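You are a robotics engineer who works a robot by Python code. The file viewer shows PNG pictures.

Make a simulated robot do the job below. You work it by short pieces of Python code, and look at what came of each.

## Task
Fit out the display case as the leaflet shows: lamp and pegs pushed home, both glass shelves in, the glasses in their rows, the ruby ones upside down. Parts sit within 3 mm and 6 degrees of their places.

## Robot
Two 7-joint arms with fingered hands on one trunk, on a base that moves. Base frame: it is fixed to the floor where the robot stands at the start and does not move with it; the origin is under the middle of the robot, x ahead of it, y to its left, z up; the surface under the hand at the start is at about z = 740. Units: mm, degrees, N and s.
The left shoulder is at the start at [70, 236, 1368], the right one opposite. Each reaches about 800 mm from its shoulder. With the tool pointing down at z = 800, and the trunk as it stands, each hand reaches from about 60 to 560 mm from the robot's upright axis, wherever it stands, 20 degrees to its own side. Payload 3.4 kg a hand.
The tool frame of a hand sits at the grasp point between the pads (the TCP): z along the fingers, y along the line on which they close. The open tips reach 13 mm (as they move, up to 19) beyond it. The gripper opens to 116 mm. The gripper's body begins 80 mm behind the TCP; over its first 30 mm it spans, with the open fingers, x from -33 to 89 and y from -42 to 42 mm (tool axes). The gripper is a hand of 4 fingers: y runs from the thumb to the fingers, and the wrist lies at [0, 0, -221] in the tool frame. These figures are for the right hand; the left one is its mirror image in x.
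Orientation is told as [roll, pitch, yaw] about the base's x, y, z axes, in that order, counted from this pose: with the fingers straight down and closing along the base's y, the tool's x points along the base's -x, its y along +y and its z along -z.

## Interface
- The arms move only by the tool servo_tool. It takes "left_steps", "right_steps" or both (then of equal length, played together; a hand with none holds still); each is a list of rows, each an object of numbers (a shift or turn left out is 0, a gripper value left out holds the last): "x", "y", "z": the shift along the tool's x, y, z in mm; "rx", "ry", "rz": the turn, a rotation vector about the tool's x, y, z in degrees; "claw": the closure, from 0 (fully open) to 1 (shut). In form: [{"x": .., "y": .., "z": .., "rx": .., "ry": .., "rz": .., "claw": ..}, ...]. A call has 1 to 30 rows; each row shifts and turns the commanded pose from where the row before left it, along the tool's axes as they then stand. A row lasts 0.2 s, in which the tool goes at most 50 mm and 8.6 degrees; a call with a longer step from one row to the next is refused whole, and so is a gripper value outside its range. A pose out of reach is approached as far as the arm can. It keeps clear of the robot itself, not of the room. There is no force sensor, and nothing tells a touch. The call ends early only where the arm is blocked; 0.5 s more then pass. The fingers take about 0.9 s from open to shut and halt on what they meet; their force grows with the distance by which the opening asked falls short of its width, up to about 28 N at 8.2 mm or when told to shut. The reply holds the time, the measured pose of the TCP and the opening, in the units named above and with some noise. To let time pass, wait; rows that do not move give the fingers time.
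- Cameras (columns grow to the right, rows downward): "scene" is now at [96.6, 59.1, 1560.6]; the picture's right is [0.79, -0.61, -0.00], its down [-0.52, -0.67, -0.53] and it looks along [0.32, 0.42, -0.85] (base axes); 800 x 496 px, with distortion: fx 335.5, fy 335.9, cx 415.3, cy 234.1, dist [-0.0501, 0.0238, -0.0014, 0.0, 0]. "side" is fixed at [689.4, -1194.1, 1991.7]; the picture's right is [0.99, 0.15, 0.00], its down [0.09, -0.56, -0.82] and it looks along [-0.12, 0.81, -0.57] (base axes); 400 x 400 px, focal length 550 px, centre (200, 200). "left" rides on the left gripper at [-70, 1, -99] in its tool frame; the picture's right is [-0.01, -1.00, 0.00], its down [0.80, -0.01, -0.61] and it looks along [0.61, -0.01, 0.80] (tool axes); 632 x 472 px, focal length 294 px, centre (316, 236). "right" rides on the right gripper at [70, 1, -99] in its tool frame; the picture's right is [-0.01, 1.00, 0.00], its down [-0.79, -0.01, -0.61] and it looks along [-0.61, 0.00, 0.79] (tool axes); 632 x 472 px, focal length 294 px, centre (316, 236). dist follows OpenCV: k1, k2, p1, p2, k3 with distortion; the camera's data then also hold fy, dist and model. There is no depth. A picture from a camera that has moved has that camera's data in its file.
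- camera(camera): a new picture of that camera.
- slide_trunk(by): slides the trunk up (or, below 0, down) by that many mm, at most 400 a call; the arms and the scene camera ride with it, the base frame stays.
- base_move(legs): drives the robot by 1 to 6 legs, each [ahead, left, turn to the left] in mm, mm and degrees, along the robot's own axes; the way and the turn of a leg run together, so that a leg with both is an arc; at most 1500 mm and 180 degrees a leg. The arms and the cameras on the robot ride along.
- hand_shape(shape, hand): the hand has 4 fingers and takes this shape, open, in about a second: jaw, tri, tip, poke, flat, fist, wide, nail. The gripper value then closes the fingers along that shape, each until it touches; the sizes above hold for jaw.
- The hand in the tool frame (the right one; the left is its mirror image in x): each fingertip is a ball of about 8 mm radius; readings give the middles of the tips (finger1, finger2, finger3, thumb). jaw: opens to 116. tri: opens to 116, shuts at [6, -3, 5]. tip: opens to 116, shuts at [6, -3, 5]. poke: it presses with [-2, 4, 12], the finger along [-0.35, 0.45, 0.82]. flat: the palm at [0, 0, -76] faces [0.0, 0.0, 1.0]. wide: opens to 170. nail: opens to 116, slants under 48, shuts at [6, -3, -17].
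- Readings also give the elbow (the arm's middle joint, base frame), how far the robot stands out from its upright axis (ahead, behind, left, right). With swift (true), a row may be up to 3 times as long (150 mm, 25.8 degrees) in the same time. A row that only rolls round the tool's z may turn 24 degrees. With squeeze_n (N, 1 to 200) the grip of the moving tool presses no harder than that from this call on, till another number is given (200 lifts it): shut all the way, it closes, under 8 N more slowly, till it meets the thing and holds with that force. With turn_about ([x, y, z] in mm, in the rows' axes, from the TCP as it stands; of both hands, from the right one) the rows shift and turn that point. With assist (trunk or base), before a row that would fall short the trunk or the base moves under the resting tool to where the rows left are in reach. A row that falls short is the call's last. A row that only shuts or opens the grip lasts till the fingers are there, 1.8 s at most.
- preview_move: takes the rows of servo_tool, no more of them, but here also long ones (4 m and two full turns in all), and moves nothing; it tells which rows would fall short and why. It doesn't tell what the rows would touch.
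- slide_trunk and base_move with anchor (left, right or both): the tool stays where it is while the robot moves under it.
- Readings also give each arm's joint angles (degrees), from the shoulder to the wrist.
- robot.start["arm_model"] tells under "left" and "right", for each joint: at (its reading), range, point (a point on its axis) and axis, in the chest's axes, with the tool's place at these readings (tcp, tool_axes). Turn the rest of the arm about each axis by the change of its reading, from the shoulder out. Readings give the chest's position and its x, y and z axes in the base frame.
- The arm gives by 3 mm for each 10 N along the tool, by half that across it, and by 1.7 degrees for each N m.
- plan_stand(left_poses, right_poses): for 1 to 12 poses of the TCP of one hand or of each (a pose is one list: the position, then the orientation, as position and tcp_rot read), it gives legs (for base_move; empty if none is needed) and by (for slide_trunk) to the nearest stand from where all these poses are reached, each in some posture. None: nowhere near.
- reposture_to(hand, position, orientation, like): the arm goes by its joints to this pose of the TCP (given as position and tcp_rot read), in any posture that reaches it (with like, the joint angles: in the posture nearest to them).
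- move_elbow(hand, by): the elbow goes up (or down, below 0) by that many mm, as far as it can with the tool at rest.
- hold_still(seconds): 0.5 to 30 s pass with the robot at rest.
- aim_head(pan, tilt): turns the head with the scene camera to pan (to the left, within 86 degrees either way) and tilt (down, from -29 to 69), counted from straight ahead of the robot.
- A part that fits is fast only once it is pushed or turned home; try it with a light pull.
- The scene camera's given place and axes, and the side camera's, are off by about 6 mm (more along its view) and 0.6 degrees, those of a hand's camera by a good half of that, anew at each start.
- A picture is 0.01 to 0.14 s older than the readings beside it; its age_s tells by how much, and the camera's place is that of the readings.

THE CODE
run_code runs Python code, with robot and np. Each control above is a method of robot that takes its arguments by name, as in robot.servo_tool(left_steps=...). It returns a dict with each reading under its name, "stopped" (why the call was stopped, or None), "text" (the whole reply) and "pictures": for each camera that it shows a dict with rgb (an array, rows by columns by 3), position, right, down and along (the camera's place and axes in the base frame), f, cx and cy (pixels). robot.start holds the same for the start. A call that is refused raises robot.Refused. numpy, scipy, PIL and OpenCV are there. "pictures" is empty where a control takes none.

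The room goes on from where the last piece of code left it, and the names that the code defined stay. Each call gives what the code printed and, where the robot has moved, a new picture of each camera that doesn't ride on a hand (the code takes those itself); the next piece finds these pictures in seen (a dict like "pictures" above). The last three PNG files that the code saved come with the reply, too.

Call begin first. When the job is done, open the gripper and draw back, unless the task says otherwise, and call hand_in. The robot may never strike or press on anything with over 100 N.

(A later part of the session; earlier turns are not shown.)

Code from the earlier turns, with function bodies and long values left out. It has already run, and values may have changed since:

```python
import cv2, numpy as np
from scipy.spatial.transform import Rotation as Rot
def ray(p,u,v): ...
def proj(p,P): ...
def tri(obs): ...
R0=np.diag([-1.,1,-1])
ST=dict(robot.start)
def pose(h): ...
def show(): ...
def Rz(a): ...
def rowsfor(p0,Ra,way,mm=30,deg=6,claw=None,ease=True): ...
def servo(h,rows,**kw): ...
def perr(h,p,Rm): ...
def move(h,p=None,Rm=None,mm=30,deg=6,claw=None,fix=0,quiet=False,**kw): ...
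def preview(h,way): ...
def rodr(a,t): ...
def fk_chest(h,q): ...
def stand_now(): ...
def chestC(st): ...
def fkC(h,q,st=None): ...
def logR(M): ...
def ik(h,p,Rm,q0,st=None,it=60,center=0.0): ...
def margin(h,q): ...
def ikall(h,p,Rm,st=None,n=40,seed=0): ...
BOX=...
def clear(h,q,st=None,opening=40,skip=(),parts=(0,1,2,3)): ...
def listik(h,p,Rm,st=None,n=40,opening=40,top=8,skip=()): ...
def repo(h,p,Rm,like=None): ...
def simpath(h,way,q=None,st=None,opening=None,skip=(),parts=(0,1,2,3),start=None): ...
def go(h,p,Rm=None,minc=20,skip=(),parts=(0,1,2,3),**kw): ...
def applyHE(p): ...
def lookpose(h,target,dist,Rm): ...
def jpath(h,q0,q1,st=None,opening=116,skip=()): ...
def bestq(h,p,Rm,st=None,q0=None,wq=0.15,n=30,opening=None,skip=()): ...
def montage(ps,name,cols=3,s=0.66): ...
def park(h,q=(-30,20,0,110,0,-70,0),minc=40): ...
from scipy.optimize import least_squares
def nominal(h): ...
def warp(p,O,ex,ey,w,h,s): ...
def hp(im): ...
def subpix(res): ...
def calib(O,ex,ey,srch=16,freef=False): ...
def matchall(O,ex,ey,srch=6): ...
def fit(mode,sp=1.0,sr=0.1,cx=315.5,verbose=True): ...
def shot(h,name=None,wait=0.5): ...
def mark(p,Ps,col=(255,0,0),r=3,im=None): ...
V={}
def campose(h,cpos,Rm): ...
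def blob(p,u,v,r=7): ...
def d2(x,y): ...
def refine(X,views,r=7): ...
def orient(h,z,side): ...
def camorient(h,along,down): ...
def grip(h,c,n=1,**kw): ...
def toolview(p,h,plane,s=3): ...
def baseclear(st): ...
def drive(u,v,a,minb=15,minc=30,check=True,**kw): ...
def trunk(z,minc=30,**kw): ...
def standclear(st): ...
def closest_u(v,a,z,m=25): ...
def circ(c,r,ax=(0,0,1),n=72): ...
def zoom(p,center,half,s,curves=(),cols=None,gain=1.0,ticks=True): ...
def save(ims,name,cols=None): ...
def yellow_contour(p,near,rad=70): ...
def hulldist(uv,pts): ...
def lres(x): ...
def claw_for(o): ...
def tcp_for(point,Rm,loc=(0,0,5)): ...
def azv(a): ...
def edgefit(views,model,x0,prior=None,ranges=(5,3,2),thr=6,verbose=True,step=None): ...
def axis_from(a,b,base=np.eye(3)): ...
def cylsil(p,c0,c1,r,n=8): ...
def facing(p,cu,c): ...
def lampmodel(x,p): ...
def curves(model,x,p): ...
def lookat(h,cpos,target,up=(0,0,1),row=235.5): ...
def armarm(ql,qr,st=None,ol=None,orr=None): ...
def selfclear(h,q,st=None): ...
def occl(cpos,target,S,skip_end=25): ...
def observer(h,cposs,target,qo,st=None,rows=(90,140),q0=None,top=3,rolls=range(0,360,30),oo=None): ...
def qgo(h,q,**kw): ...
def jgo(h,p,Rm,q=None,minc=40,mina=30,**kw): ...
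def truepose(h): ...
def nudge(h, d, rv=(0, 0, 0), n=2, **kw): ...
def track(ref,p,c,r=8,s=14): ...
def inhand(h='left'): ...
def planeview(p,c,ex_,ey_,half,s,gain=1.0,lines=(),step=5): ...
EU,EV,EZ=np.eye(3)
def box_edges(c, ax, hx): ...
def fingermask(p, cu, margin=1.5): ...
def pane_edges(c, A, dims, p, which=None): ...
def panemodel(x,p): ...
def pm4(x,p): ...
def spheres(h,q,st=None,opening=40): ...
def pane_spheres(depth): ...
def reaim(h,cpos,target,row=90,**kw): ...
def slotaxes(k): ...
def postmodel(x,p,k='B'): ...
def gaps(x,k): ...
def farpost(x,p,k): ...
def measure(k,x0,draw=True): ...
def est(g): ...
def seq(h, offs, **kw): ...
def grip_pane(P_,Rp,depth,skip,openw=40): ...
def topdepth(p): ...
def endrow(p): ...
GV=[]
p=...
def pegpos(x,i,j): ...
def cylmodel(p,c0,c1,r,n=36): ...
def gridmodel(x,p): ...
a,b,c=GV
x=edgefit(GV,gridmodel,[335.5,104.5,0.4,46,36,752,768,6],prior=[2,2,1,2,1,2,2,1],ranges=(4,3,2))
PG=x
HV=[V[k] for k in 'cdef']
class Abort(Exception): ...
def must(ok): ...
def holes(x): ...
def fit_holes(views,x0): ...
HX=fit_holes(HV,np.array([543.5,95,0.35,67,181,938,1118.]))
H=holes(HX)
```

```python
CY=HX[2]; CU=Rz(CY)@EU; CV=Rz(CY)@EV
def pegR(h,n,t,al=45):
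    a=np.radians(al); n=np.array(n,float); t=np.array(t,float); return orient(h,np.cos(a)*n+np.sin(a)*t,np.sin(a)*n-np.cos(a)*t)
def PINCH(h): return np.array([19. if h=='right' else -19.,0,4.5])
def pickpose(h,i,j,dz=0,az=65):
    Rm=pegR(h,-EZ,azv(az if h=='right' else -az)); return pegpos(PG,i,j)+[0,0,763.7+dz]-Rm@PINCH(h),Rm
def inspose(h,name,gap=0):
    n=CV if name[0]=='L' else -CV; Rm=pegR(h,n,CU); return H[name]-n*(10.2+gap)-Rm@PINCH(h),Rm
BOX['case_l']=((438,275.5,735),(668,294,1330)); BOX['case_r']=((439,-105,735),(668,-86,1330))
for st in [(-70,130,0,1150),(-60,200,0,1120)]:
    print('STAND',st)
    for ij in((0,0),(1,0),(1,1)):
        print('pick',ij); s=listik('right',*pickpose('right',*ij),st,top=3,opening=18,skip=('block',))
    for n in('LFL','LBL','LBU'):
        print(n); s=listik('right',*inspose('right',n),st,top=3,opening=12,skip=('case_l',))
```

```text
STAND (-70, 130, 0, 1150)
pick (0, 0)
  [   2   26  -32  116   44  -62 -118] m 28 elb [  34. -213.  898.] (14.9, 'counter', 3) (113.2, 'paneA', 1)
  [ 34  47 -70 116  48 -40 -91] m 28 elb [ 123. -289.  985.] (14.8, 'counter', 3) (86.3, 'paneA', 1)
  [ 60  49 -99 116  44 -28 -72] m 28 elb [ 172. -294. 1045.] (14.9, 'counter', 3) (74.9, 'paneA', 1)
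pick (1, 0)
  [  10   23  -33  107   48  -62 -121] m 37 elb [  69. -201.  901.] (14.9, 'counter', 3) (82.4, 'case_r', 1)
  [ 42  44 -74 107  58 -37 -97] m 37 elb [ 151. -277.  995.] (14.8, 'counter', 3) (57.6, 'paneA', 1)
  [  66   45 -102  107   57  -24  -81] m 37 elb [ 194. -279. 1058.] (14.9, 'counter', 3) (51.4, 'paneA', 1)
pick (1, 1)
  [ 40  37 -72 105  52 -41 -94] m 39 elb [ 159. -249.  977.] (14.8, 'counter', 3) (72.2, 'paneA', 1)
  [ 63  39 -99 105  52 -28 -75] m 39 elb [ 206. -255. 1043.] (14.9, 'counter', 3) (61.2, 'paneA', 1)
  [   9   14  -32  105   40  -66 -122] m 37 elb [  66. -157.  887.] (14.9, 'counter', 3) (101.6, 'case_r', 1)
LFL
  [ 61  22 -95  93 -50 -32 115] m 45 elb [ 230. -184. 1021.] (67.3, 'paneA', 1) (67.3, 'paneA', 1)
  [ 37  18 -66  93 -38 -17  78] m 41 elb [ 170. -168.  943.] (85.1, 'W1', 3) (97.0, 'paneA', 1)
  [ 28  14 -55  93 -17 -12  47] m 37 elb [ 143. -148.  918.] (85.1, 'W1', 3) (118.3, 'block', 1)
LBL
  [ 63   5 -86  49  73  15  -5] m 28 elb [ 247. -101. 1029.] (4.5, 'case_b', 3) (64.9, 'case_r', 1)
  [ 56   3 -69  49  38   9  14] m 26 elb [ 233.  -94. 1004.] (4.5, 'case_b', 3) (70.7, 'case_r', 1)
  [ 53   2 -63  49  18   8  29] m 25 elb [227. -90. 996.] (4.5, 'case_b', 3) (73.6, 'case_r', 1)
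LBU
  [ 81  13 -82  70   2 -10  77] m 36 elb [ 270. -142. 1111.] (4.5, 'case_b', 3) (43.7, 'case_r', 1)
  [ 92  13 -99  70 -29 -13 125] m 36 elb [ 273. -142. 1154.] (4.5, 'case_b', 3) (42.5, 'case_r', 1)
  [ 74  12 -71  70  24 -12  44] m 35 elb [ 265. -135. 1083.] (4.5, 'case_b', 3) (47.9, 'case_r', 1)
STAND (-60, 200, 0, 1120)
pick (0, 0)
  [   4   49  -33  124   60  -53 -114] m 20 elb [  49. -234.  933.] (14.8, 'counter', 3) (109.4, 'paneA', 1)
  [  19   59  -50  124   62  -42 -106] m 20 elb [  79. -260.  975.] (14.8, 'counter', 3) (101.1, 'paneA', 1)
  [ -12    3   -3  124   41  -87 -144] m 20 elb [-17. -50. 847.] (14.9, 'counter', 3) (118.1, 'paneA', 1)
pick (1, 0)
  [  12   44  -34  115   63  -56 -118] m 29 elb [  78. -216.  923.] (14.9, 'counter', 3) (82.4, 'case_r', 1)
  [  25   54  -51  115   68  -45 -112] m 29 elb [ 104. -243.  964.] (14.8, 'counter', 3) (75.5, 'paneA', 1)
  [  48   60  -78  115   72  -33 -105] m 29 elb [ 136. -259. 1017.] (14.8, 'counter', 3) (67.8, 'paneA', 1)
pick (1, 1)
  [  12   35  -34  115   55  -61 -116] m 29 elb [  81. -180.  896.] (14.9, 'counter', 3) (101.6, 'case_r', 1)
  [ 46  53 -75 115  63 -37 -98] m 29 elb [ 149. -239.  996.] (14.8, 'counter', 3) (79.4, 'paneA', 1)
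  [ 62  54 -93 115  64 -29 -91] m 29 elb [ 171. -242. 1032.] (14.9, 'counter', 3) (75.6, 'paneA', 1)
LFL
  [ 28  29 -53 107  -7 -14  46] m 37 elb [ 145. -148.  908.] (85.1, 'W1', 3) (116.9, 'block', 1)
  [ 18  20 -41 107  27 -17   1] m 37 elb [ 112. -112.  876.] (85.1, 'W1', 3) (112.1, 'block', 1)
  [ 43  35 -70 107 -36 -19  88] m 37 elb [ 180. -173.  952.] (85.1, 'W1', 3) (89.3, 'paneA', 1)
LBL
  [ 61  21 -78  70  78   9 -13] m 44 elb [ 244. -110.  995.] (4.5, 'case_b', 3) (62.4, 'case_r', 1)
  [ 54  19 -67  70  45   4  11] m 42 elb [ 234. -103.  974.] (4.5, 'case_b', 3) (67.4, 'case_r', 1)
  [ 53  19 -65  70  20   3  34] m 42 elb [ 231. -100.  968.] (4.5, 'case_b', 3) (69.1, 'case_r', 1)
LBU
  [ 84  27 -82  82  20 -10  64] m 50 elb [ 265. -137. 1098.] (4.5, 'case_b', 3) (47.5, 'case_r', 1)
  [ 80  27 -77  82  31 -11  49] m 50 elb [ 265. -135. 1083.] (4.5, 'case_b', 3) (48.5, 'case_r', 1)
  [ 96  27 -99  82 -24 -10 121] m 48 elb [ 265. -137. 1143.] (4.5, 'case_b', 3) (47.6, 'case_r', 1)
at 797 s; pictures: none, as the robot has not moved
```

```python
for h,st,ijs,ns in [('right',(-90,300,0,1150),((0,0),(1,1)),('RFL','RBL','RFU','RBU')),('left',(-90,-110,0,1150),((0,3),(1,2)),('LFL','LBL'))]:
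    print('STAND',st)
    for ij in ijs:
        print('pick',ij); s=listik(h,*pickpose(h,*ij),st,top=3,opening=18,skip=('block',))
    for n in ns:
        print(n); s=listik(h,*inspose(h,n),st,top=3,opening=12,skip=('case_'+n[0].lower(),))
```

```text
STAND (-90, 300, 0, 1150)
pick (0, 0)
  [   8   65  -36  111   89  -41 -138] m 33 elb [  22. -177. 1022.] (14.9, 'counter', 3) (118.1, 'paneA', 1)
  [  -9   31   -1  111 -113   72   34] m 33 elb [-27. -76. 913.] (14.8, 'counter', 3) (118.1, 'paneA', 1)
  [ 60  74 -97 111 -73  23  37] m 33 elb [  70. -191. 1095.] (14.9, 'counter', 3) (113.7, 'paneA', 1)
pick (1, 1)
  [  69   62 -104  104  -73   22   44] m 40 elb [ 119. -166. 1090.] (14.9, 'counter', 3) (101.8, 'case_r', 1)
  [  26   57  -51  104   86  -41 -132] m 40 elb [  70. -155. 1009.] (14.8, 'counter', 3) (101.7, 'case_r', 1)
  [   2   22   -6  104 -121   75   35] m 40 elb [ 19. -38. 897.] (14.8, 'counter', 3) (101.6, 'case_r', 1)
RFL
  [  11   22  -24  101  -61  -72 -102] m 43 elb [ 55. -29. 902.] (98.6, 'paneA', 3) (115.3, 'block', 1)
  [ 14  28 -30 101 123  77  81] m 38 elb [ 64. -51. 914.] (98.7, 'paneA', 3) (117.0, 'block', 1)
  [ 25  39 -47 101 135  87  89] m 28 elb [ 93. -94. 955.] (98.5, 'paneA', 3) (118.3, 'block', 1)
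RBL
  [ 44  19 -44  59 -50 -68 -87] m 42 elb [181.  -7. 975.] (3.1, 'case_b', 3) (117.5, 'case_f', 1)
  [ 61  27 -80  59 -24 -78 -74] m 37 elb [ 207.  -37. 1032.] (3.1, 'case_b', 3) (117.4, 'case_f', 1)
  [ 39  12 -29  59 118  62  89] m 35 elb [171.  18. 957.] (2.8, 'case_b', 3) (117.3, 'case_f', 1)
RFU
  [ 23   7 -10 116 127  72  39] m 28 elb [115.  34. 912.] (135.1, 'case_t', 3) (157.4, 'case_l', 1)
  [  26   18  -16  117  -47  -80 -134] m 27 elb [121. -15. 927.] (135.1, 'case_t', 3) (157.4, 'case_l', 1)
  [ 35  37 -32 116 145  92  60] m 19 elb [132. -89. 979.] (135.1, 'case_t', 3) (157.4, 'case_l', 1)
RBU
  [  51   17  -28   77  -44  -71 -118] m 40 elb [ 202.   -5. 1002.] (2.9, 'case_b', 3) (125.7, 'lamp', 1)
  [ 72  35 -68  77 -16 -83 -98] m 32 elb [ 212.  -70. 1086.] (2.9, 'case_b', 3) (125.7, 'lamp', 1)
  [  46    6  -13   77  -56  -63 -126] m 29 elb [197.  43. 982.] (2.9, 'case_b', 3) (125.7, 'lamp', 1)
STAND (-90, -110, 0, 1150)
pick (0, 3)
  [ 16  81 -49  98 -50  41   5] m 46 elb [  17.  392. 1095.] (14.9, 'counter', 3) (120.7, 'case_l', 1)
  [ 58  83 -94  98 -40  37  -2] m 46 elb [  31.  393. 1116.] (14.9, 'counter', 3) (120.7, 'case_l', 1)
  [ 38  83 -73  98 -44  38   1] m 46 elb [  25.  393. 1107.] (14.9, 'counter', 3) (120.8, 'case_l', 1)
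pick (1, 2)
  [ 50  74 -81  93 -51  38  11] m 51 elb [  62.  380. 1088.] (14.8, 'counter', 3) (69.6, 'case_l', 1)
  [  1  43  -3  93 -96  71  22] m 44 elb [ 13. 311. 950.] (14.9, 'counter', 3) (69.6, 'case_l', 1)
  [  86   71 -124   93  -30   31   -3] m 23 elb [  89.  377. 1126.] (14.8, 'counter', 3) (69.6, 'case_l', 1)
LFL
  [  11   22  -24  101  -61  -72 -102] m 43 elb [ 55. 216. 902.] (85.1, 'W1', 3) (115.1, 'block', 1)
  [ 14  27 -29 101 123  77  80] m 38 elb [ 64. 237. 914.] (85.2, 'W1', 3) (116.6, 'block', 1)
  [ 25  39 -47 101 134  88  89] m 27 elb [ 93. 282. 955.] (85.1, 'W1', 3) (118.4, 'block', 1)
LBL
  [ 45  19 -45  59 -50 -69 -87] m 42 elb [181. 196. 976.] (4.5, 'case_b', 3) (117.3, 'case_f', 1)
  [ 61  27 -80  59 -23 -78 -74] m 37 elb [ 207.  226. 1032.] (4.7, 'case_b', 3) (117.4, 'case_f', 1)
  [ 39  12 -29  59 117  63  89] m 35 elb [171. 170. 958.] (4.5, 'case_b', 3) (117.3, 'case_f', 1)
at 797 s; pictures: none, as the robot has not moved
```

```python
AL=47
def pegR(h,n,t,al=None):
    a=np.radians(al or AL); n=np.array(n,float); t=np.array(t,float); return orient(h,np.cos(a)*n+np.sin(a)*t,np.sin(a)*n-np.cos(a)*t)
Rm=camorient('right',(1,0,0),(0,0,1)); must(go('right',(330,60,1020),Rm,minc=25))
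must(drive(-90,310,0)); trunk(1150)
grip('right',claw_for(23))
pp,Rm=pickpose('right',0,0,90); q,ok=ik('right',pp,Rm,[26,57,-51,104,86,-41,-132],center=0.2); print(q,ok)
must(go('right',(300,60,950),minc=25))
must(jgo('right',pp,Rm,q))
pp,Rm=pickpose('right',0,0,18); must(go('right',pp,Rm,mm=15,minc=10,skip=('block',)))
p=shot('right'); c=pegpos(PG,0,0)
save([zoom(p,(312,165),(110,85),5,curves(gridmodel,PG,p),gain=1.2)],'a.png'); show()
```

```text
right at [ 330.62   59.04 1019.7 ] err [-0.62  0.96  0.3 ] [ 0.12  0.12 -0.06] open 59.9
base [-96.66 313.4   -0.1 ]
chest 1150.8
[  14.27   77.19  -33.47  119.08  101.88  -41.76 -135.79] True
NOT MOVED: right hand would fall short: row 1 (row 1: joint 4 at its end (1 is at the shoulder); short by 94.0 mm and 0.0 degrees; the last pose is in reach with the trunk moved by 150.0 mm; with assist the robot looks for a place from which the rows are in reach)
Traceback (most recent call last):
  File "code100", line 9, in <module>
    must(go('right',(300,60,950),minc=25))
    ~~~~^^^^^^^^^^^^^^^^^^^^^^^^^^^^^^^^^^
  File "code97", line 4, in must
    if not ok: raise Abort('step not done')
               ^^^^^^^^^^^^^^^^^^^^^^^^^^^^
Abort: step not done
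at 805 s; pictures: scene, side
```

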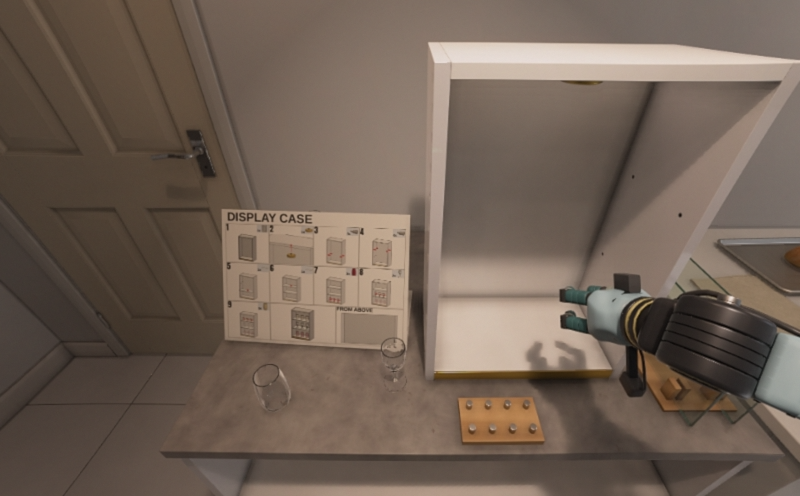

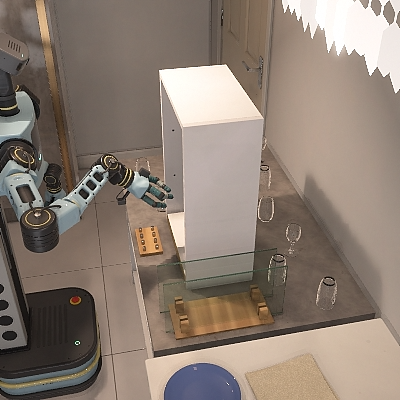

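```python
show()
pp,Rm=pickpose('right',0,0,90); print(simpath('right',[(pp,Rm)]))
must(go('right',pp,Rm,minc=30) or jgo('right',pp,Rm,q))
pp,Rm=pickpose('right',0,0,18); must(go('right',pp,Rm,mm=15,minc=10,skip=('block',)))
p=shot('right'); c=pegpos(PG,0,0)
save([zoom(p,(312,165),(110,85),5,curves(gridmodel,PG,p),gain=1.2)],'a.png'); show()
```

```text
left C [ 14.66 654.53 583.4 ] x [0.28 0.94 0.2 ] y [ 0.96 -0.26 -0.11] z [-0.05  0.22 -0.97] open 12.0 jaw q [-54.5, 20.2, -0.3, 114.6, -0.2, -64.9, 0.1] elbow [-218.04  639.14  974.2 ]
right C [ 408.24   55.73 1000.4 ] x [-0.61 -0.03 -0.8 ] y [-0.03  1.   -0.01] z [ 0.8   0.02 -0.61] open 20.6 jaw q [50.7, 79.1, -53.1, 139.2, 37.9, -66.7, -25.7] elbow [  47.4  -190.12 1117.3 ]
base [-96.69 313.31  -0.1 ] chest z 1150.9 out [531.0, 263.0, 391.0, 568.0] t 804.5
(True, (76.9, 'block', 3), array([  40.4 ,   81.62,  -62.35,  119.09,  107.83,  -36.08, -138.19]), 5.4554107805162175)
right at [340.98 112.25 869.8 ] err [-1.49  0.88  0.86] [0.03 0.06 0.07] open 21.5
right at [337.96 115.   799.7 ] err [ 1.52 -1.87 -1.04] [0.03 0.06 0.17] open 21.5
left C [ 14.63 654.44 583.4 ] x [0.28 0.94 0.2 ] y [ 0.96 -0.26 -0.11] z [-0.05  0.22 -0.97] open 12.0 jaw q [-54.4, 20.2, -0.3, 114.6, -0.2, -64.9, 0.1] elbow [-218.04  639.14  974.2 ]
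right C [338.02 114.87 799.8 ] x [-0.29 -0.62 -0.73] y [-0.91  0.43 -0.  ] z [ 0.31  0.66 -0.68] open 21.5 jaw q [32.0, 75.8, -63.9, 112.7, 105.4, -29.3, -144.6] elbow [  35.45 -180.2  1077.6 ]
base [-96.69 313.31  -0.1 ] chest z 1150.9 out [480.0, 263.0, 391.0, 564.0] t 810.6
at 811 s; pictures: scene, side, a.png
```

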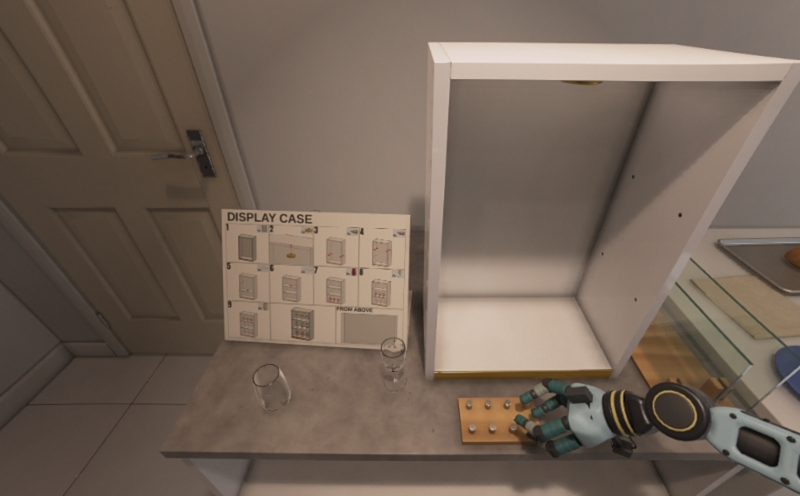

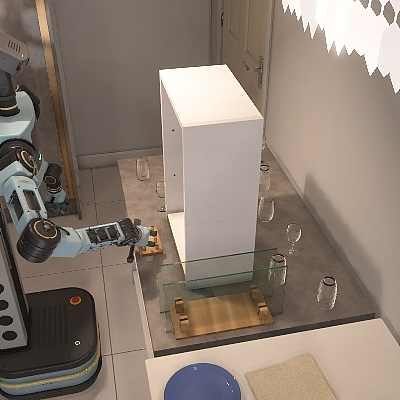

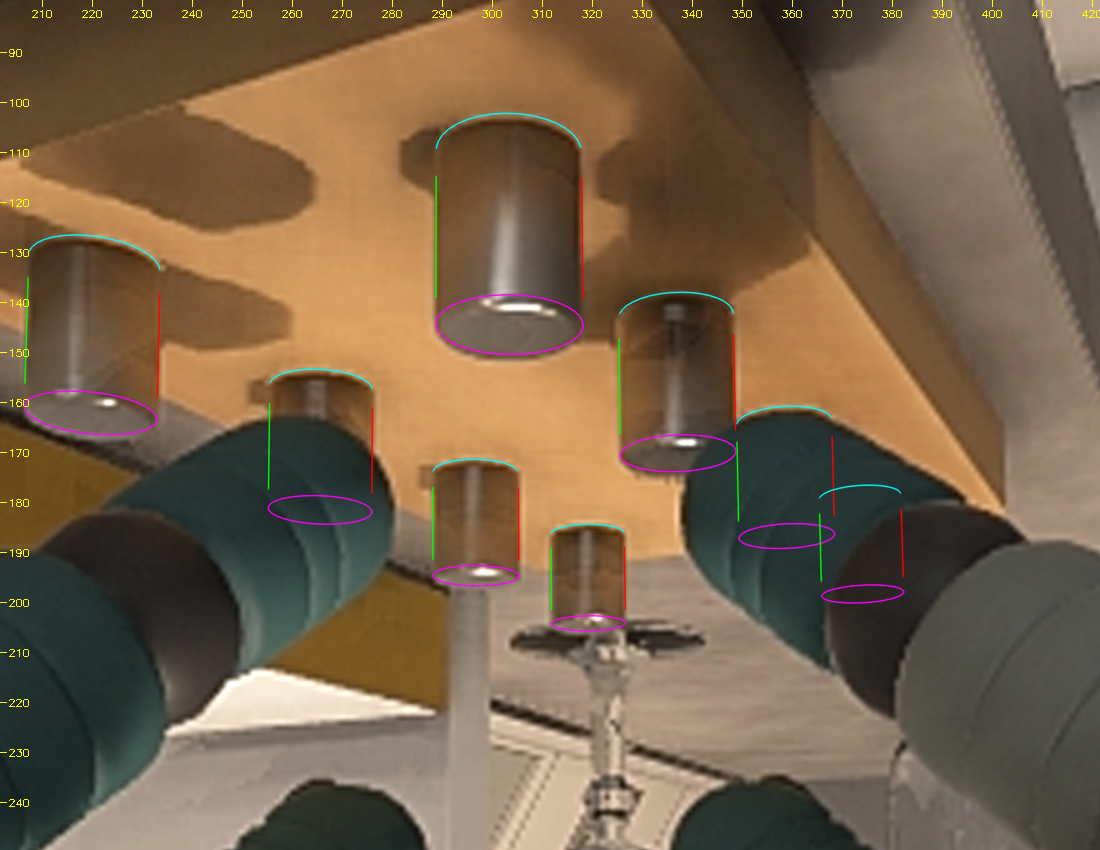

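```python
PEGS={(i,j) for i in range(2) for j in range(4)}
def gridoff(x,p):
    out=[]
    for i,j in sorted(PEGS):
        c=pegpos(PG,i,j)+x[:3]
        for cu in cylmodel(p,c+[0,0,PG[5]],c+[0,0,PG[6]],PG[7]):
            cu,m=cu if isinstance(cu,tuple) else (cu,np.ones(len(cu),bool)); out.append((cu,m&fingermask(p,cu,1)))
    return out
def pinch_err(h,i,j,dz):
    p=shot(h); x=edgefit([p],gridoff,[0,0,0],prior=[.7,.7,.7],ranges=(4,2),verbose=False)
    return pegpos(PG,i,j)+[0,0,763.7+dz]+x-(p['tcp']+p['R']@PINCH(h)),p,x
def pick_peg(h,i,j,az=65):
    e,p,x=pinch_err(h,i,j,0); print('hover',e,x)
    nudge(h,e+[0,0,6],n=3)
    for k in range(5):
        e,p,x=pinch_err(h,i,j,0); t=azv(az if h=='right' else -az); et=np.array([e@t,e@np.cross(EZ,t),e[2]]); print(' err t,y,z',et,x)
        if abs(et[0])<0.9 and abs(et[1])<1.2 and abs(et[2])<0.8: break
        nudge(h,e*(0.8 if k else 1),n=2)
    return p,x
p,x=pick_peg('right',0,0)
servo('right',[{'claw':claw_for(15)}]); print(grip('right',1,squeeze_n=20),ST['right_fingertips']); p1=shot('right')
nudge('right',(0,0,8),n=4); p2=shot('right'); nudge('right',(0,0,16),n=4); p3=shot('right'); print(ST['right_opening'],ST['right_fingertips'])
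save([zoom(q_,(310,170),(55,55),5,gain=1.2) for q_ in(p,p1,p2,p3)],'a.png',2)
```

```text
hover [  1.58  -1.51 -18.44] [-0.01  0.05  0.4 ]
 err t,y,z [ 0.03 -0.3  -5.31] [-0.35  0.08  1.24]
 err t,y,z [ 0.53  1.04 -0.34] [-0.3   0.39  0.61]
13.0 [[19.3, 10.2, 3.4], [-19.8, 5.5, 0.6], [-19.6, -4.4, 0.5], [19.5, -11.0, 3.1]]
12.9 [[19.3, 10.2, 3.4], [-19.8, 5.5, 0.6], [-19.6, -4.4, 0.5], [18.9, -12.2, 3.0]]
at 820 s; pictures: scene, side, a.png
```

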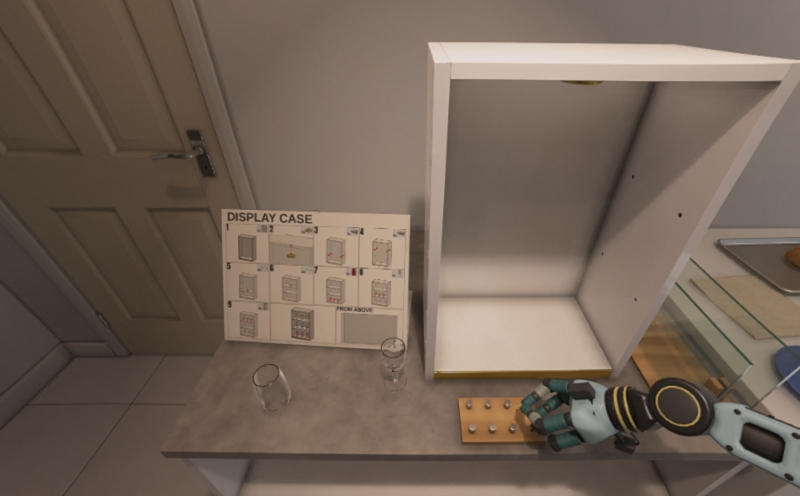

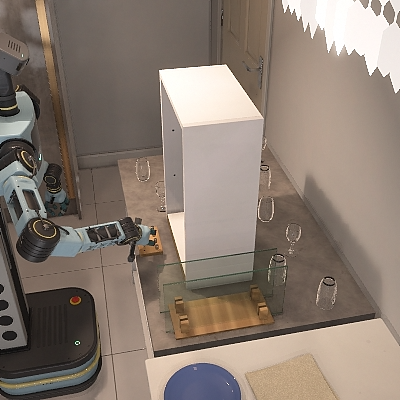

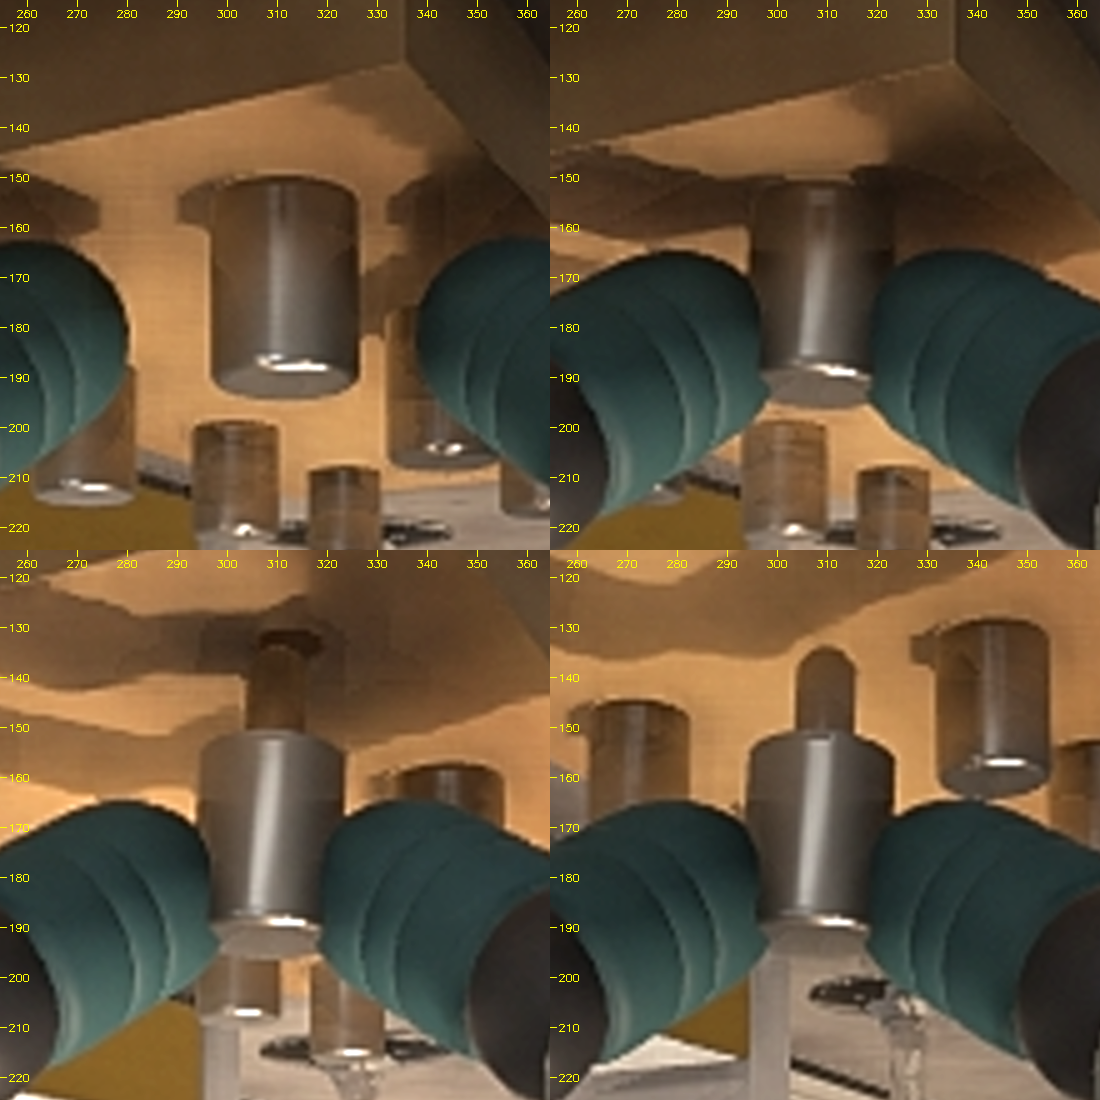

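```python
PEGS.discard((0,0))
def pegaxes(h):
    a=np.radians(AL); sx=1 if h=='right' else -1
    n=np.array([sx*np.sin(a),0,np.cos(a)]); t=np.array([-sx*np.cos(a),0,np.sin(a)]); return n,t,np.array([0,1.,0])
def peg_tool(h,x):
    n,t,y=pegaxes(h); a=n+np.tan(np.radians(x[3]))*t+np.tan(np.radians(x[4]))*y; a/=np.linalg.norm(a)
    c=PINCH(h)+x[0]*t+x[1]*y+x[2]*n; return c+10.2*a,a      # shoulder centre, axis
def pegmodel(x,p,pin=True):
    s,a=peg_tool(p['h'],x); s=p['tcp']+p['R']@s; a=p['R']@a; out=[]
    L1=cylsil(p,s-5.5*a,s,5.9,8); out+=L1
    cu=circ(s,5.9,a,48); out.append((cu,facing(p,cu,s)))
    cu=circ(s-14.5*a,5.9,a,48); out.append((cu,np.abs((cu-s)@p['R'][:,1])<3.5))
    if pin:
        out+=cylsil(p,s+2*a,s+6.2*a,2.5,6)
        c=s+5.7*a; d=c-p['position']; d/=np.linalg.norm(d); cu=circ(c,2.5,d,40); out.append((cu,(cu-c)@a>0.6))
    return out
def pegfit(p,x0=(0,0,0,0,0),pin=True,verbose=False):
    return edgefit([p],lambda x,p:pegmodel(x,p,pin),x0,prior=[.5,1,1,3,3],ranges=(4,2,2),thr=4,verbose=verbose)
xg=pegfit(p3,verbose=True)
p0,Rm=pose('right'); must(go('right',p0+[0,0,90],Rm,mm=20,minc=5,skip=('block',)))
pp,Rm=inspose('right','RBL',60); pm=pp+[-220,20,0]
q,ok=ik('right',pm,Rm,[20,30,-35,115,-55,-72,-100],center=0.1); print(q,ok,simpath('right',[(pm,Rm),(pp,Rm)]))
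save([zoom(p3,(310,170),(55,55),7,curves(pegmodel,xg,p3),gain=1.2)],'a.png')
```

```text
edgefit [ 0.04 -0.56 -0.05 -5.23  3.47] n 87 med 0.25 inl 0.78
right at [339.45 113.58 896.  ] err [ 0.12 -0.8  -0.1 ] [0.24 0.04 0.25] open 12.4
[   0.93   22.69  -33.25  116.49  -68.28  -82.78 -103.79] True (True, (4.1, 'case_b', 3), array([ 58.63,  20.7 , -74.62,  56.51, -29.29, -77.81, -76.65]), 2.351842347934962)
at 822 s; pictures: scene, side, a.png
```

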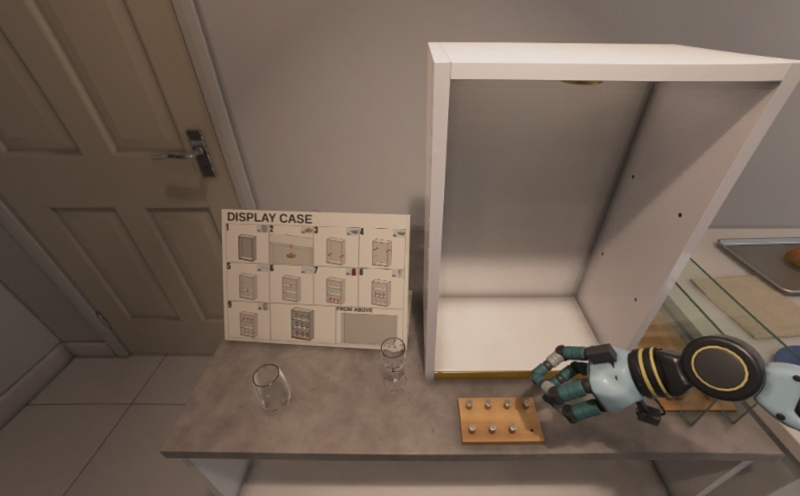

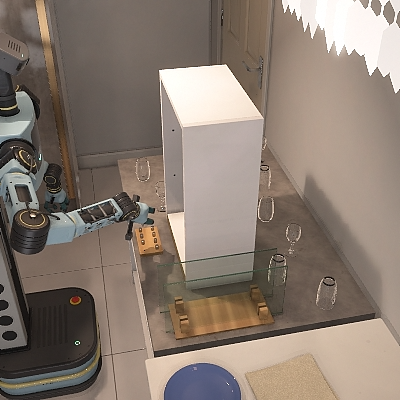

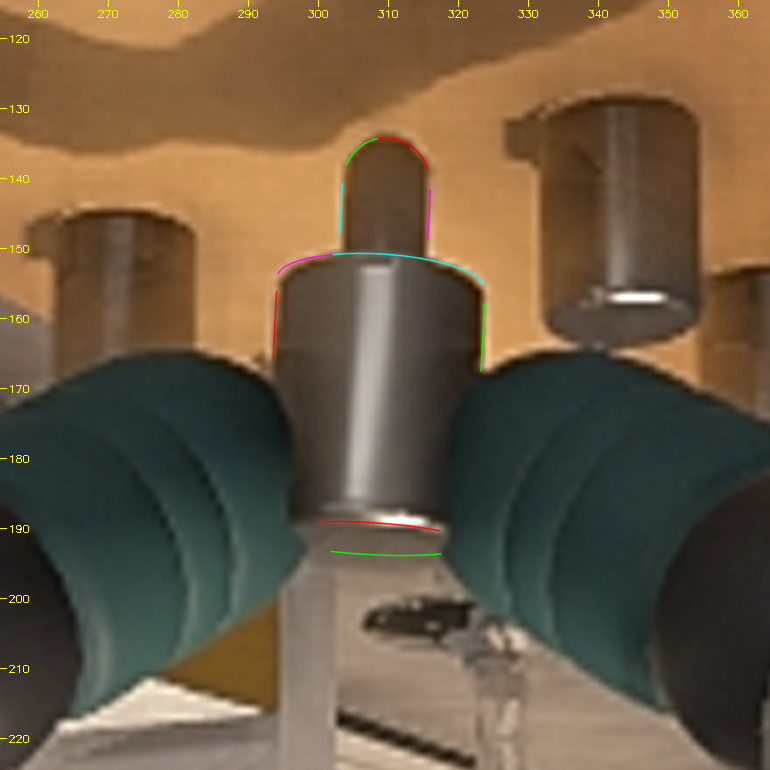

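```python
PINL=8.5; HEADL=14.5
def pegmodel(x,p,pin=True):
    s,a=peg_tool(p['h'],x); s=p['tcp']+p['R']@s; a=p['R']@a; out=[]
    pl_,hl_=(x[5],x[6]) if len(x)>5 else (PINL,HEADL)
    out+=cylsil(p,s-5.5*a,s,5.9,8)
    cu=circ(s,5.9,a,48); out.append((cu,facing(p,cu,s)))
    cu=circ(s-hl_*a,5.9,a,72); out.append((cu,(np.abs((cu-s)@p['R'][:,1])<3.5)&~facing(p,cu,s-hl_*a)))
    if pin:
        out+=cylsil(p,s+2*a,s+6.2*a,2.45,6)
        c=s+(pl_-2.45)*a; d=c-p['position']; d/=np.linalg.norm(d); cu=circ(c,2.45,d,40); out.append((cu,(cu-c)@a>0.6))
    return out
xx=edgefit([p3],pegmodel,[0,-0.5,-0.5,0,2,8.5,14.5],prior=[.3,1,1,0.3,3,1,0.5],ranges=(4,2,2),thr=4); PINL,HEADL=xx[5:]; xg=xx[:5]
must(jgo('right',pm,Rm,q,minc=40))
must(go('right',pp+[-20,0,0],Rm,minc=10))
p=shot('right'); xg=pegfit(p,xg,verbose=True); b=blob(p,*proj(p,H['RBL']),12); print(b,proj(p,H['RBL']),ST['right_opening']); show()
save([zoom(p,(310,150),(120,100),4,curves(pegmodel,xg,p)+[circ(H['RBL'],3.2,CV)],gain=1.2)],'a.png')
```

```text
edgefit [ 0.   -0.59 -0.29  0.01  3.3   9.11 14.75] n 83 med 0.06 inl 0.98
NOT MOVED: joint path clearance (17.0, 'block', 3) 340.20038328799706 [   1.   23.  -33.  116.  -68.  -83. -104.]
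Traceback (most recent call last):
  File "code104", line 14, in <module>
    must(jgo('right',pm,Rm,q,minc=40))
    ~~~~^^^^^^^^^^^^^^^^^^^^^^^^^^^^^^
  File "code97", line 4, in must
    if not ok: raise Abort('step not done')
               ^^^^^^^^^^^^^^^^^^^^^^^^^^^^
Abort: step not done
at 822 s; pictures: none, as the robot has not moved
```

```python
pm=pp+[-220,20,70]; q,ok=ik('right',pm,Rm,q,center=0.1)
p0,Rp_=pose('right'); must(go('right',p0+[0,30,50],Rp_,minc=20))
print(q,jpath('right',ST['right_joint angles'],q,opening=12)); 
must(jgo('right',pm,Rm,q,minc=40))
must(go('right',pp+[-20,0,0],Rm,minc=10))
p=shot('right'); xg=pegfit(p,xg,verbose=True); b=blob(p,*proj(p,H['RBL']),12); print(b,proj(p,H['RBL']),ST['right_opening']); show()
save([zoom(p,(310,150),(120,100),4,curves(pegmodel,xg,p)+[circ(H['RBL'],3.2,CV)],gain=1.2)],'a.png')
```

```text
right at [338.5  143.59 944.2 ] err [ 0.96 -0.02  1.8 ] [-0.03 -0.06 -0.07] open 12.4
[   2.95   17.55  -28.17  125.51  -66.23  -81.68 -118.78] (92.7, 'case_r', 3)
right repo err [ 0.21 -0.14  0.58] [-0.19  0.06 -0.23] q [23.9, 52.0, -41.8, 127.7, 17.7, -62.0, -117.4]
right repo err [ 1.48 -0.89  0.39] [-0.28 -0.01  0.13] q [24.7, 41.2, -51.9, 126.4, -47.8, -105.8, -103.8]
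right at [603.83   0.85 937.2 ] err [-2.01  0.4   1.09] [ 0.21 -0.06  0.03] open 12.6
edgefit [-0.74 -0.8  -0.2  -1.19  1.93] n 78 med 0.25 inl 0.87
(np.float64(307.8880798835032), np.float64(49.14062825046807)) [307.96  48.27] 12.6
left C [ 14.27 655.75 582.9 ] x [0.28 0.94 0.2 ] y [ 0.96 -0.26 -0.11] z [-0.05  0.22 -0.97] open 12.0 jaw q [-54.5, 20.2, -0.2, 114.6, -0.1, -64.7, 0.1] elbow [-217.76  641.28  978.3 ]
right C [603.76   0.66 937.  ] x [-0.68 -0.74  0.01] y [-0.   -0.01 -1.  ] z [ 0.74 -0.68  0.  ] open 12.6 jaw q [43.4, 19.2, -50.0, 66.1, -47.9, -74.8, -87.5] elbow [171.89   6.4  970.1 ]
base [-96.69 313.31  -0.1 ] chest z 1150.1 out [723.0, 263.0, 392.0, 383.0] t 830.1
at 830 s; pictures: scene, side, a.png
```

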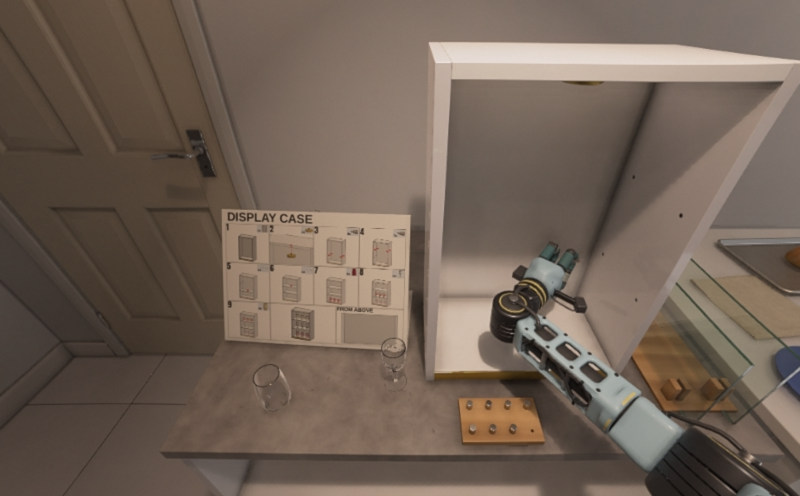

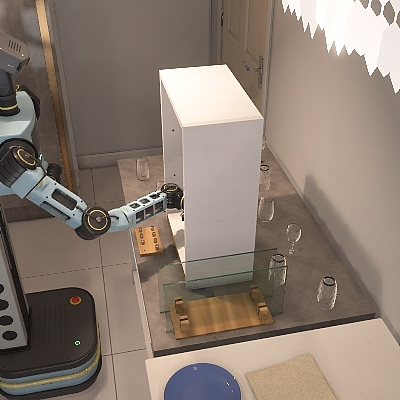

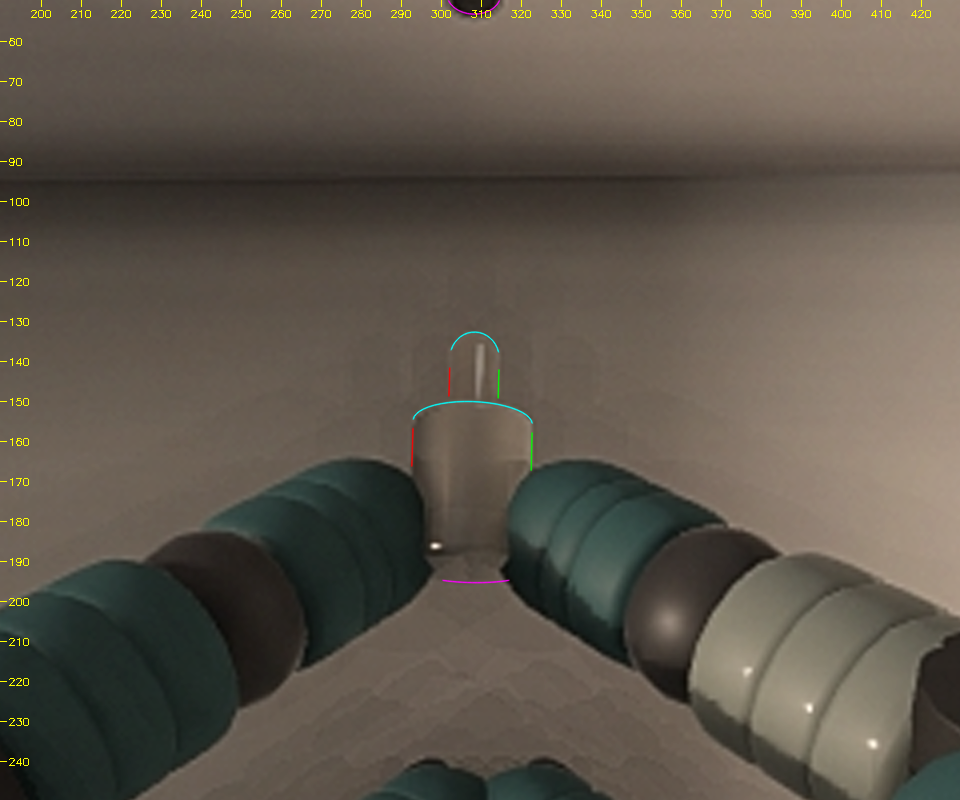

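```python
def onplane(p,u,v,P0,n):
    o,d=ray(p,u,v); return o+d*((np.array(P0)-o)@n)/(d@n)
print('back corner',onplane(p,308,94.3,H['RBL'],CV))
def holeblob(p,X,n):
    # dark ellipse centre, by fitting the hole's outline
    def m(x,p):
        cu=circ(X+x[0]*CU+x[1]*EZ,3.1,n,40); return [(cu,fingermask(p,cu,0.5))]
    b=blob(p,*proj(p,X),10)
    if b is None or np.linalg.norm(np.array(b)-proj(p,X))>7: return None
    return b
def ins_state(h,name,xg,usehole=True):
    n=CV if name[0]=='L' else -CV; p=shot(h); xg2=pegfit(p,xg,pin=usehole)
    s,a=peg_tool(h,xg2 if usehole else np.r_[xg[0],xg2[1:3],xg[3],xg2[4]]); s=p['tcp']+p['R']@s; a=p['R']@a; tip=s+PINL*a; X=H[name].copy(); corr=None
    if usehole:
        b=holeblob(p,X,n)
        if b: o,d=ray(p,*b); corr=o+d*((X-o)@d)-X; X=X+corr
    e=X-tip; es=X-s
    return dict(p=p,xg=xg2,e=np.array([e@CU,e[2],e@n]),es=np.array([es@CU,es[2],es@n]),tilt=np.degrees([a@CU,a[2]]),corr=corr,n=n)
def approach(h,name,xg,gap=4):
    pp,Rm=inspose(h,name,PINL+10); n=CV if name[0]=='L' else -CV
    must(go(h,pp-4*CU,Rm,mm=15,minc=2,quiet=True)); sts=[]
    for k in range(5):
        s=ins_state(h,name,xg); print(' e(t,z,n)',s['e'],'tilt',s['tilt'],'xg',s['xg'],'corr',s['corr']); e=s['e']
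        if abs(e[0])<0.7 and abs(e[1])<0.6 and abs(e[2]-gap)<1.5: break
        nudge(h,(e[0]*CU+e[1]*EZ+(e[2]-gap)*n)*(0.8 if k else 1),n=3 if k==0 else 2)
    return s
xg=np.array([0,-0.8,-0.2,0,2.]); s=approach('right','RBL',xg)
save([zoom(s['p'],(310,150),(60,60),7,curves(pegmodel,s['xg'],s['p'])+[circ(H['RBL'],3.2,CV)],gain=1.3),zoom(s['p'],(310,150),(60,60),7,gain=1.3)],'a.png')
```

```text
back corner [651.08 -85.75 939.52]
 e(t,z,n) [ 5.62 -1.15 10.63] tilt [ 0.47 -2.26] xg [-1.23 -1.08 -0.3   0.51  2.48] corr [-0.25 -0.47  0.23]
 e(t,z,n) [-0.9  -0.26  4.44] tilt [ 0.89 -1.77] xg [-1.19 -1.08 -0.27  0.93  2.01] corr [-0.01 -0.02  0.11]
 e(t,z,n) [ 0.47 -0.47  3.48] tilt [ 0.92 -1.67] xg [-1.09 -1.06 -0.22  0.94  1.84] corr [0.01 0.04 0.29]
at 836 s; pictures: scene, side, a.png
```

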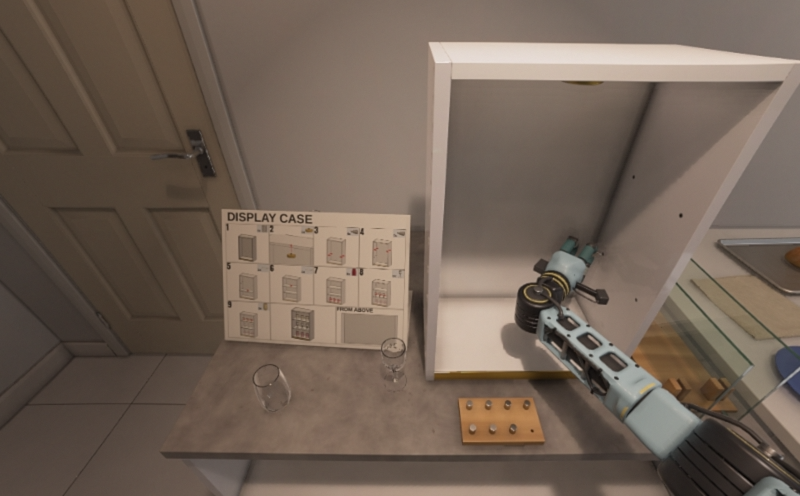

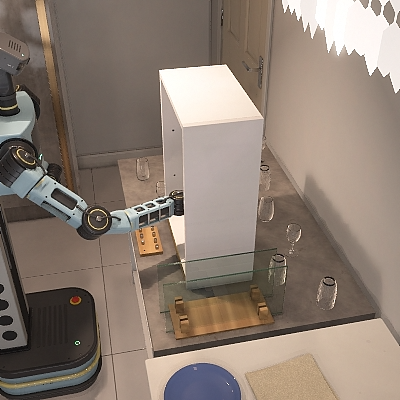

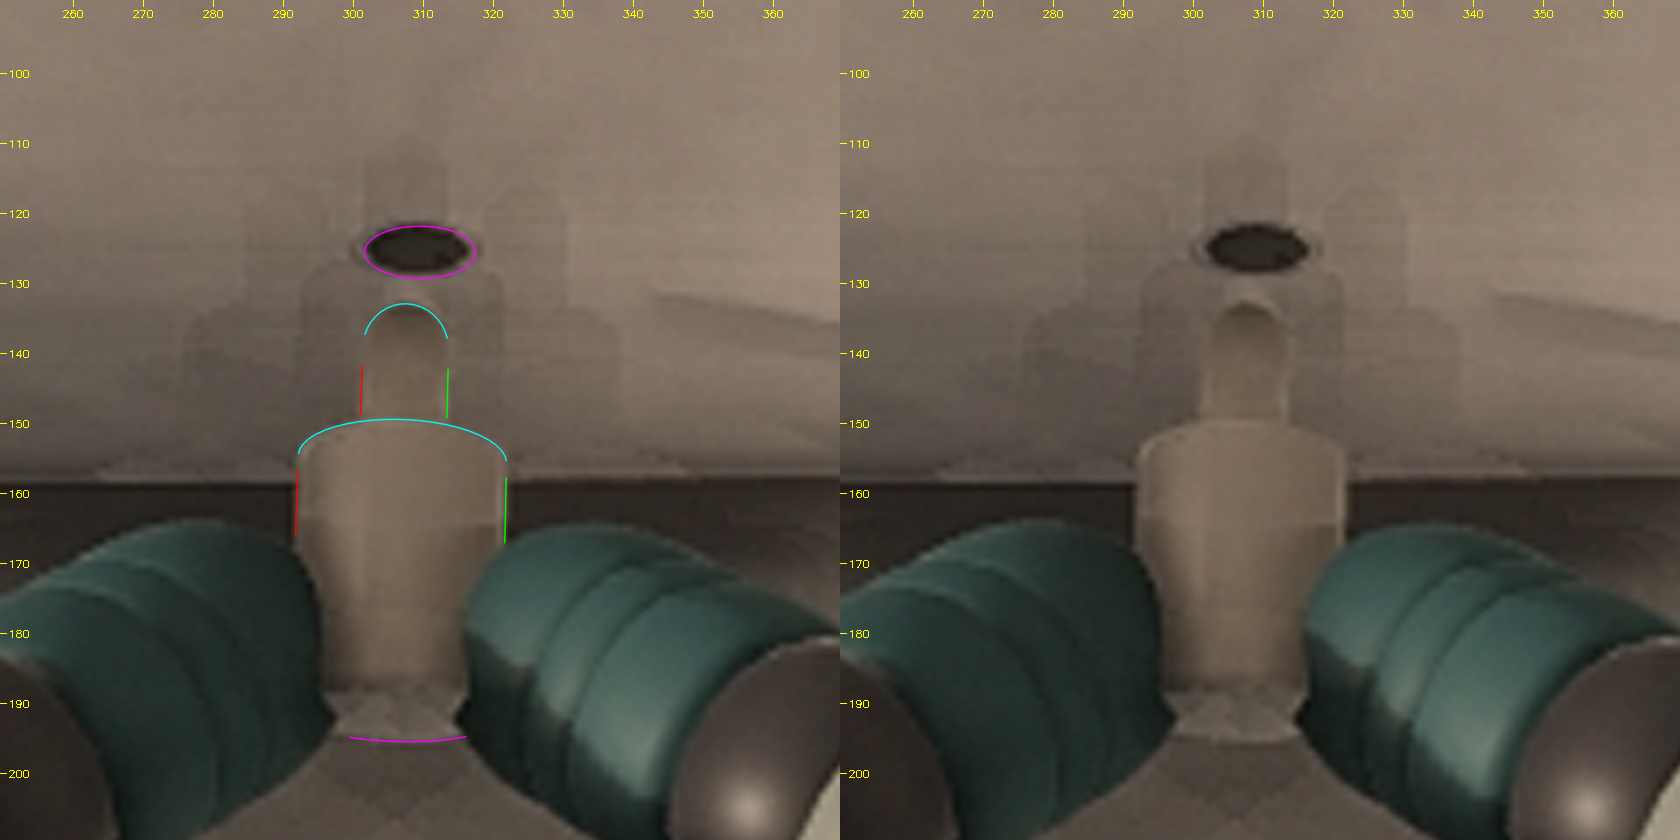

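```python
n=s['n']; xg=s['xg']; ims=[]; cum=0
for k,d in enumerate((6,3,3,2,2)):
    nudge('right',d*n+(-0.4*EZ if k==0 else 0),n=3); cum+=d; s=ins_state('right','RBL',xg,False); print(cum,'shoulder e',s['es'],'xg',s['xg'],ST['right_opening'])
    ims.append(zoom(s['p'],(310,160),(40,45),5,[circ(H['RBL'],5.9,CV)],gain=1.3))
    if k==1 and s['es'][2]>6: break
save(ims,'a.png',3)
```

```text
6 shoulder e [ 0.71 -0.4   6.43] xg [-0.14 -1.02 -0.36  1.02  1.63] 12.4
9 shoulder e [ 0.32 -0.74  3.9 ] xg [-0.17 -1.02 -0.56  0.06  1.82] 12.4
12 shoulder e [ 2.   -0.37  4.87] xg [-1.03 -0.94 -1.02 -0.12  2.24] 12.4
14 shoulder e [ 0.8  -0.73  4.02] xg [-1.05 -0.96 -1.35  0.91  1.95] 12.4
16 shoulder e [ 0.1  -0.36 -0.04] xg [-3.83 -0.68 -0.74 15.79  1.01] 12.4
at 844 s; pictures: scene, side, a.png
```

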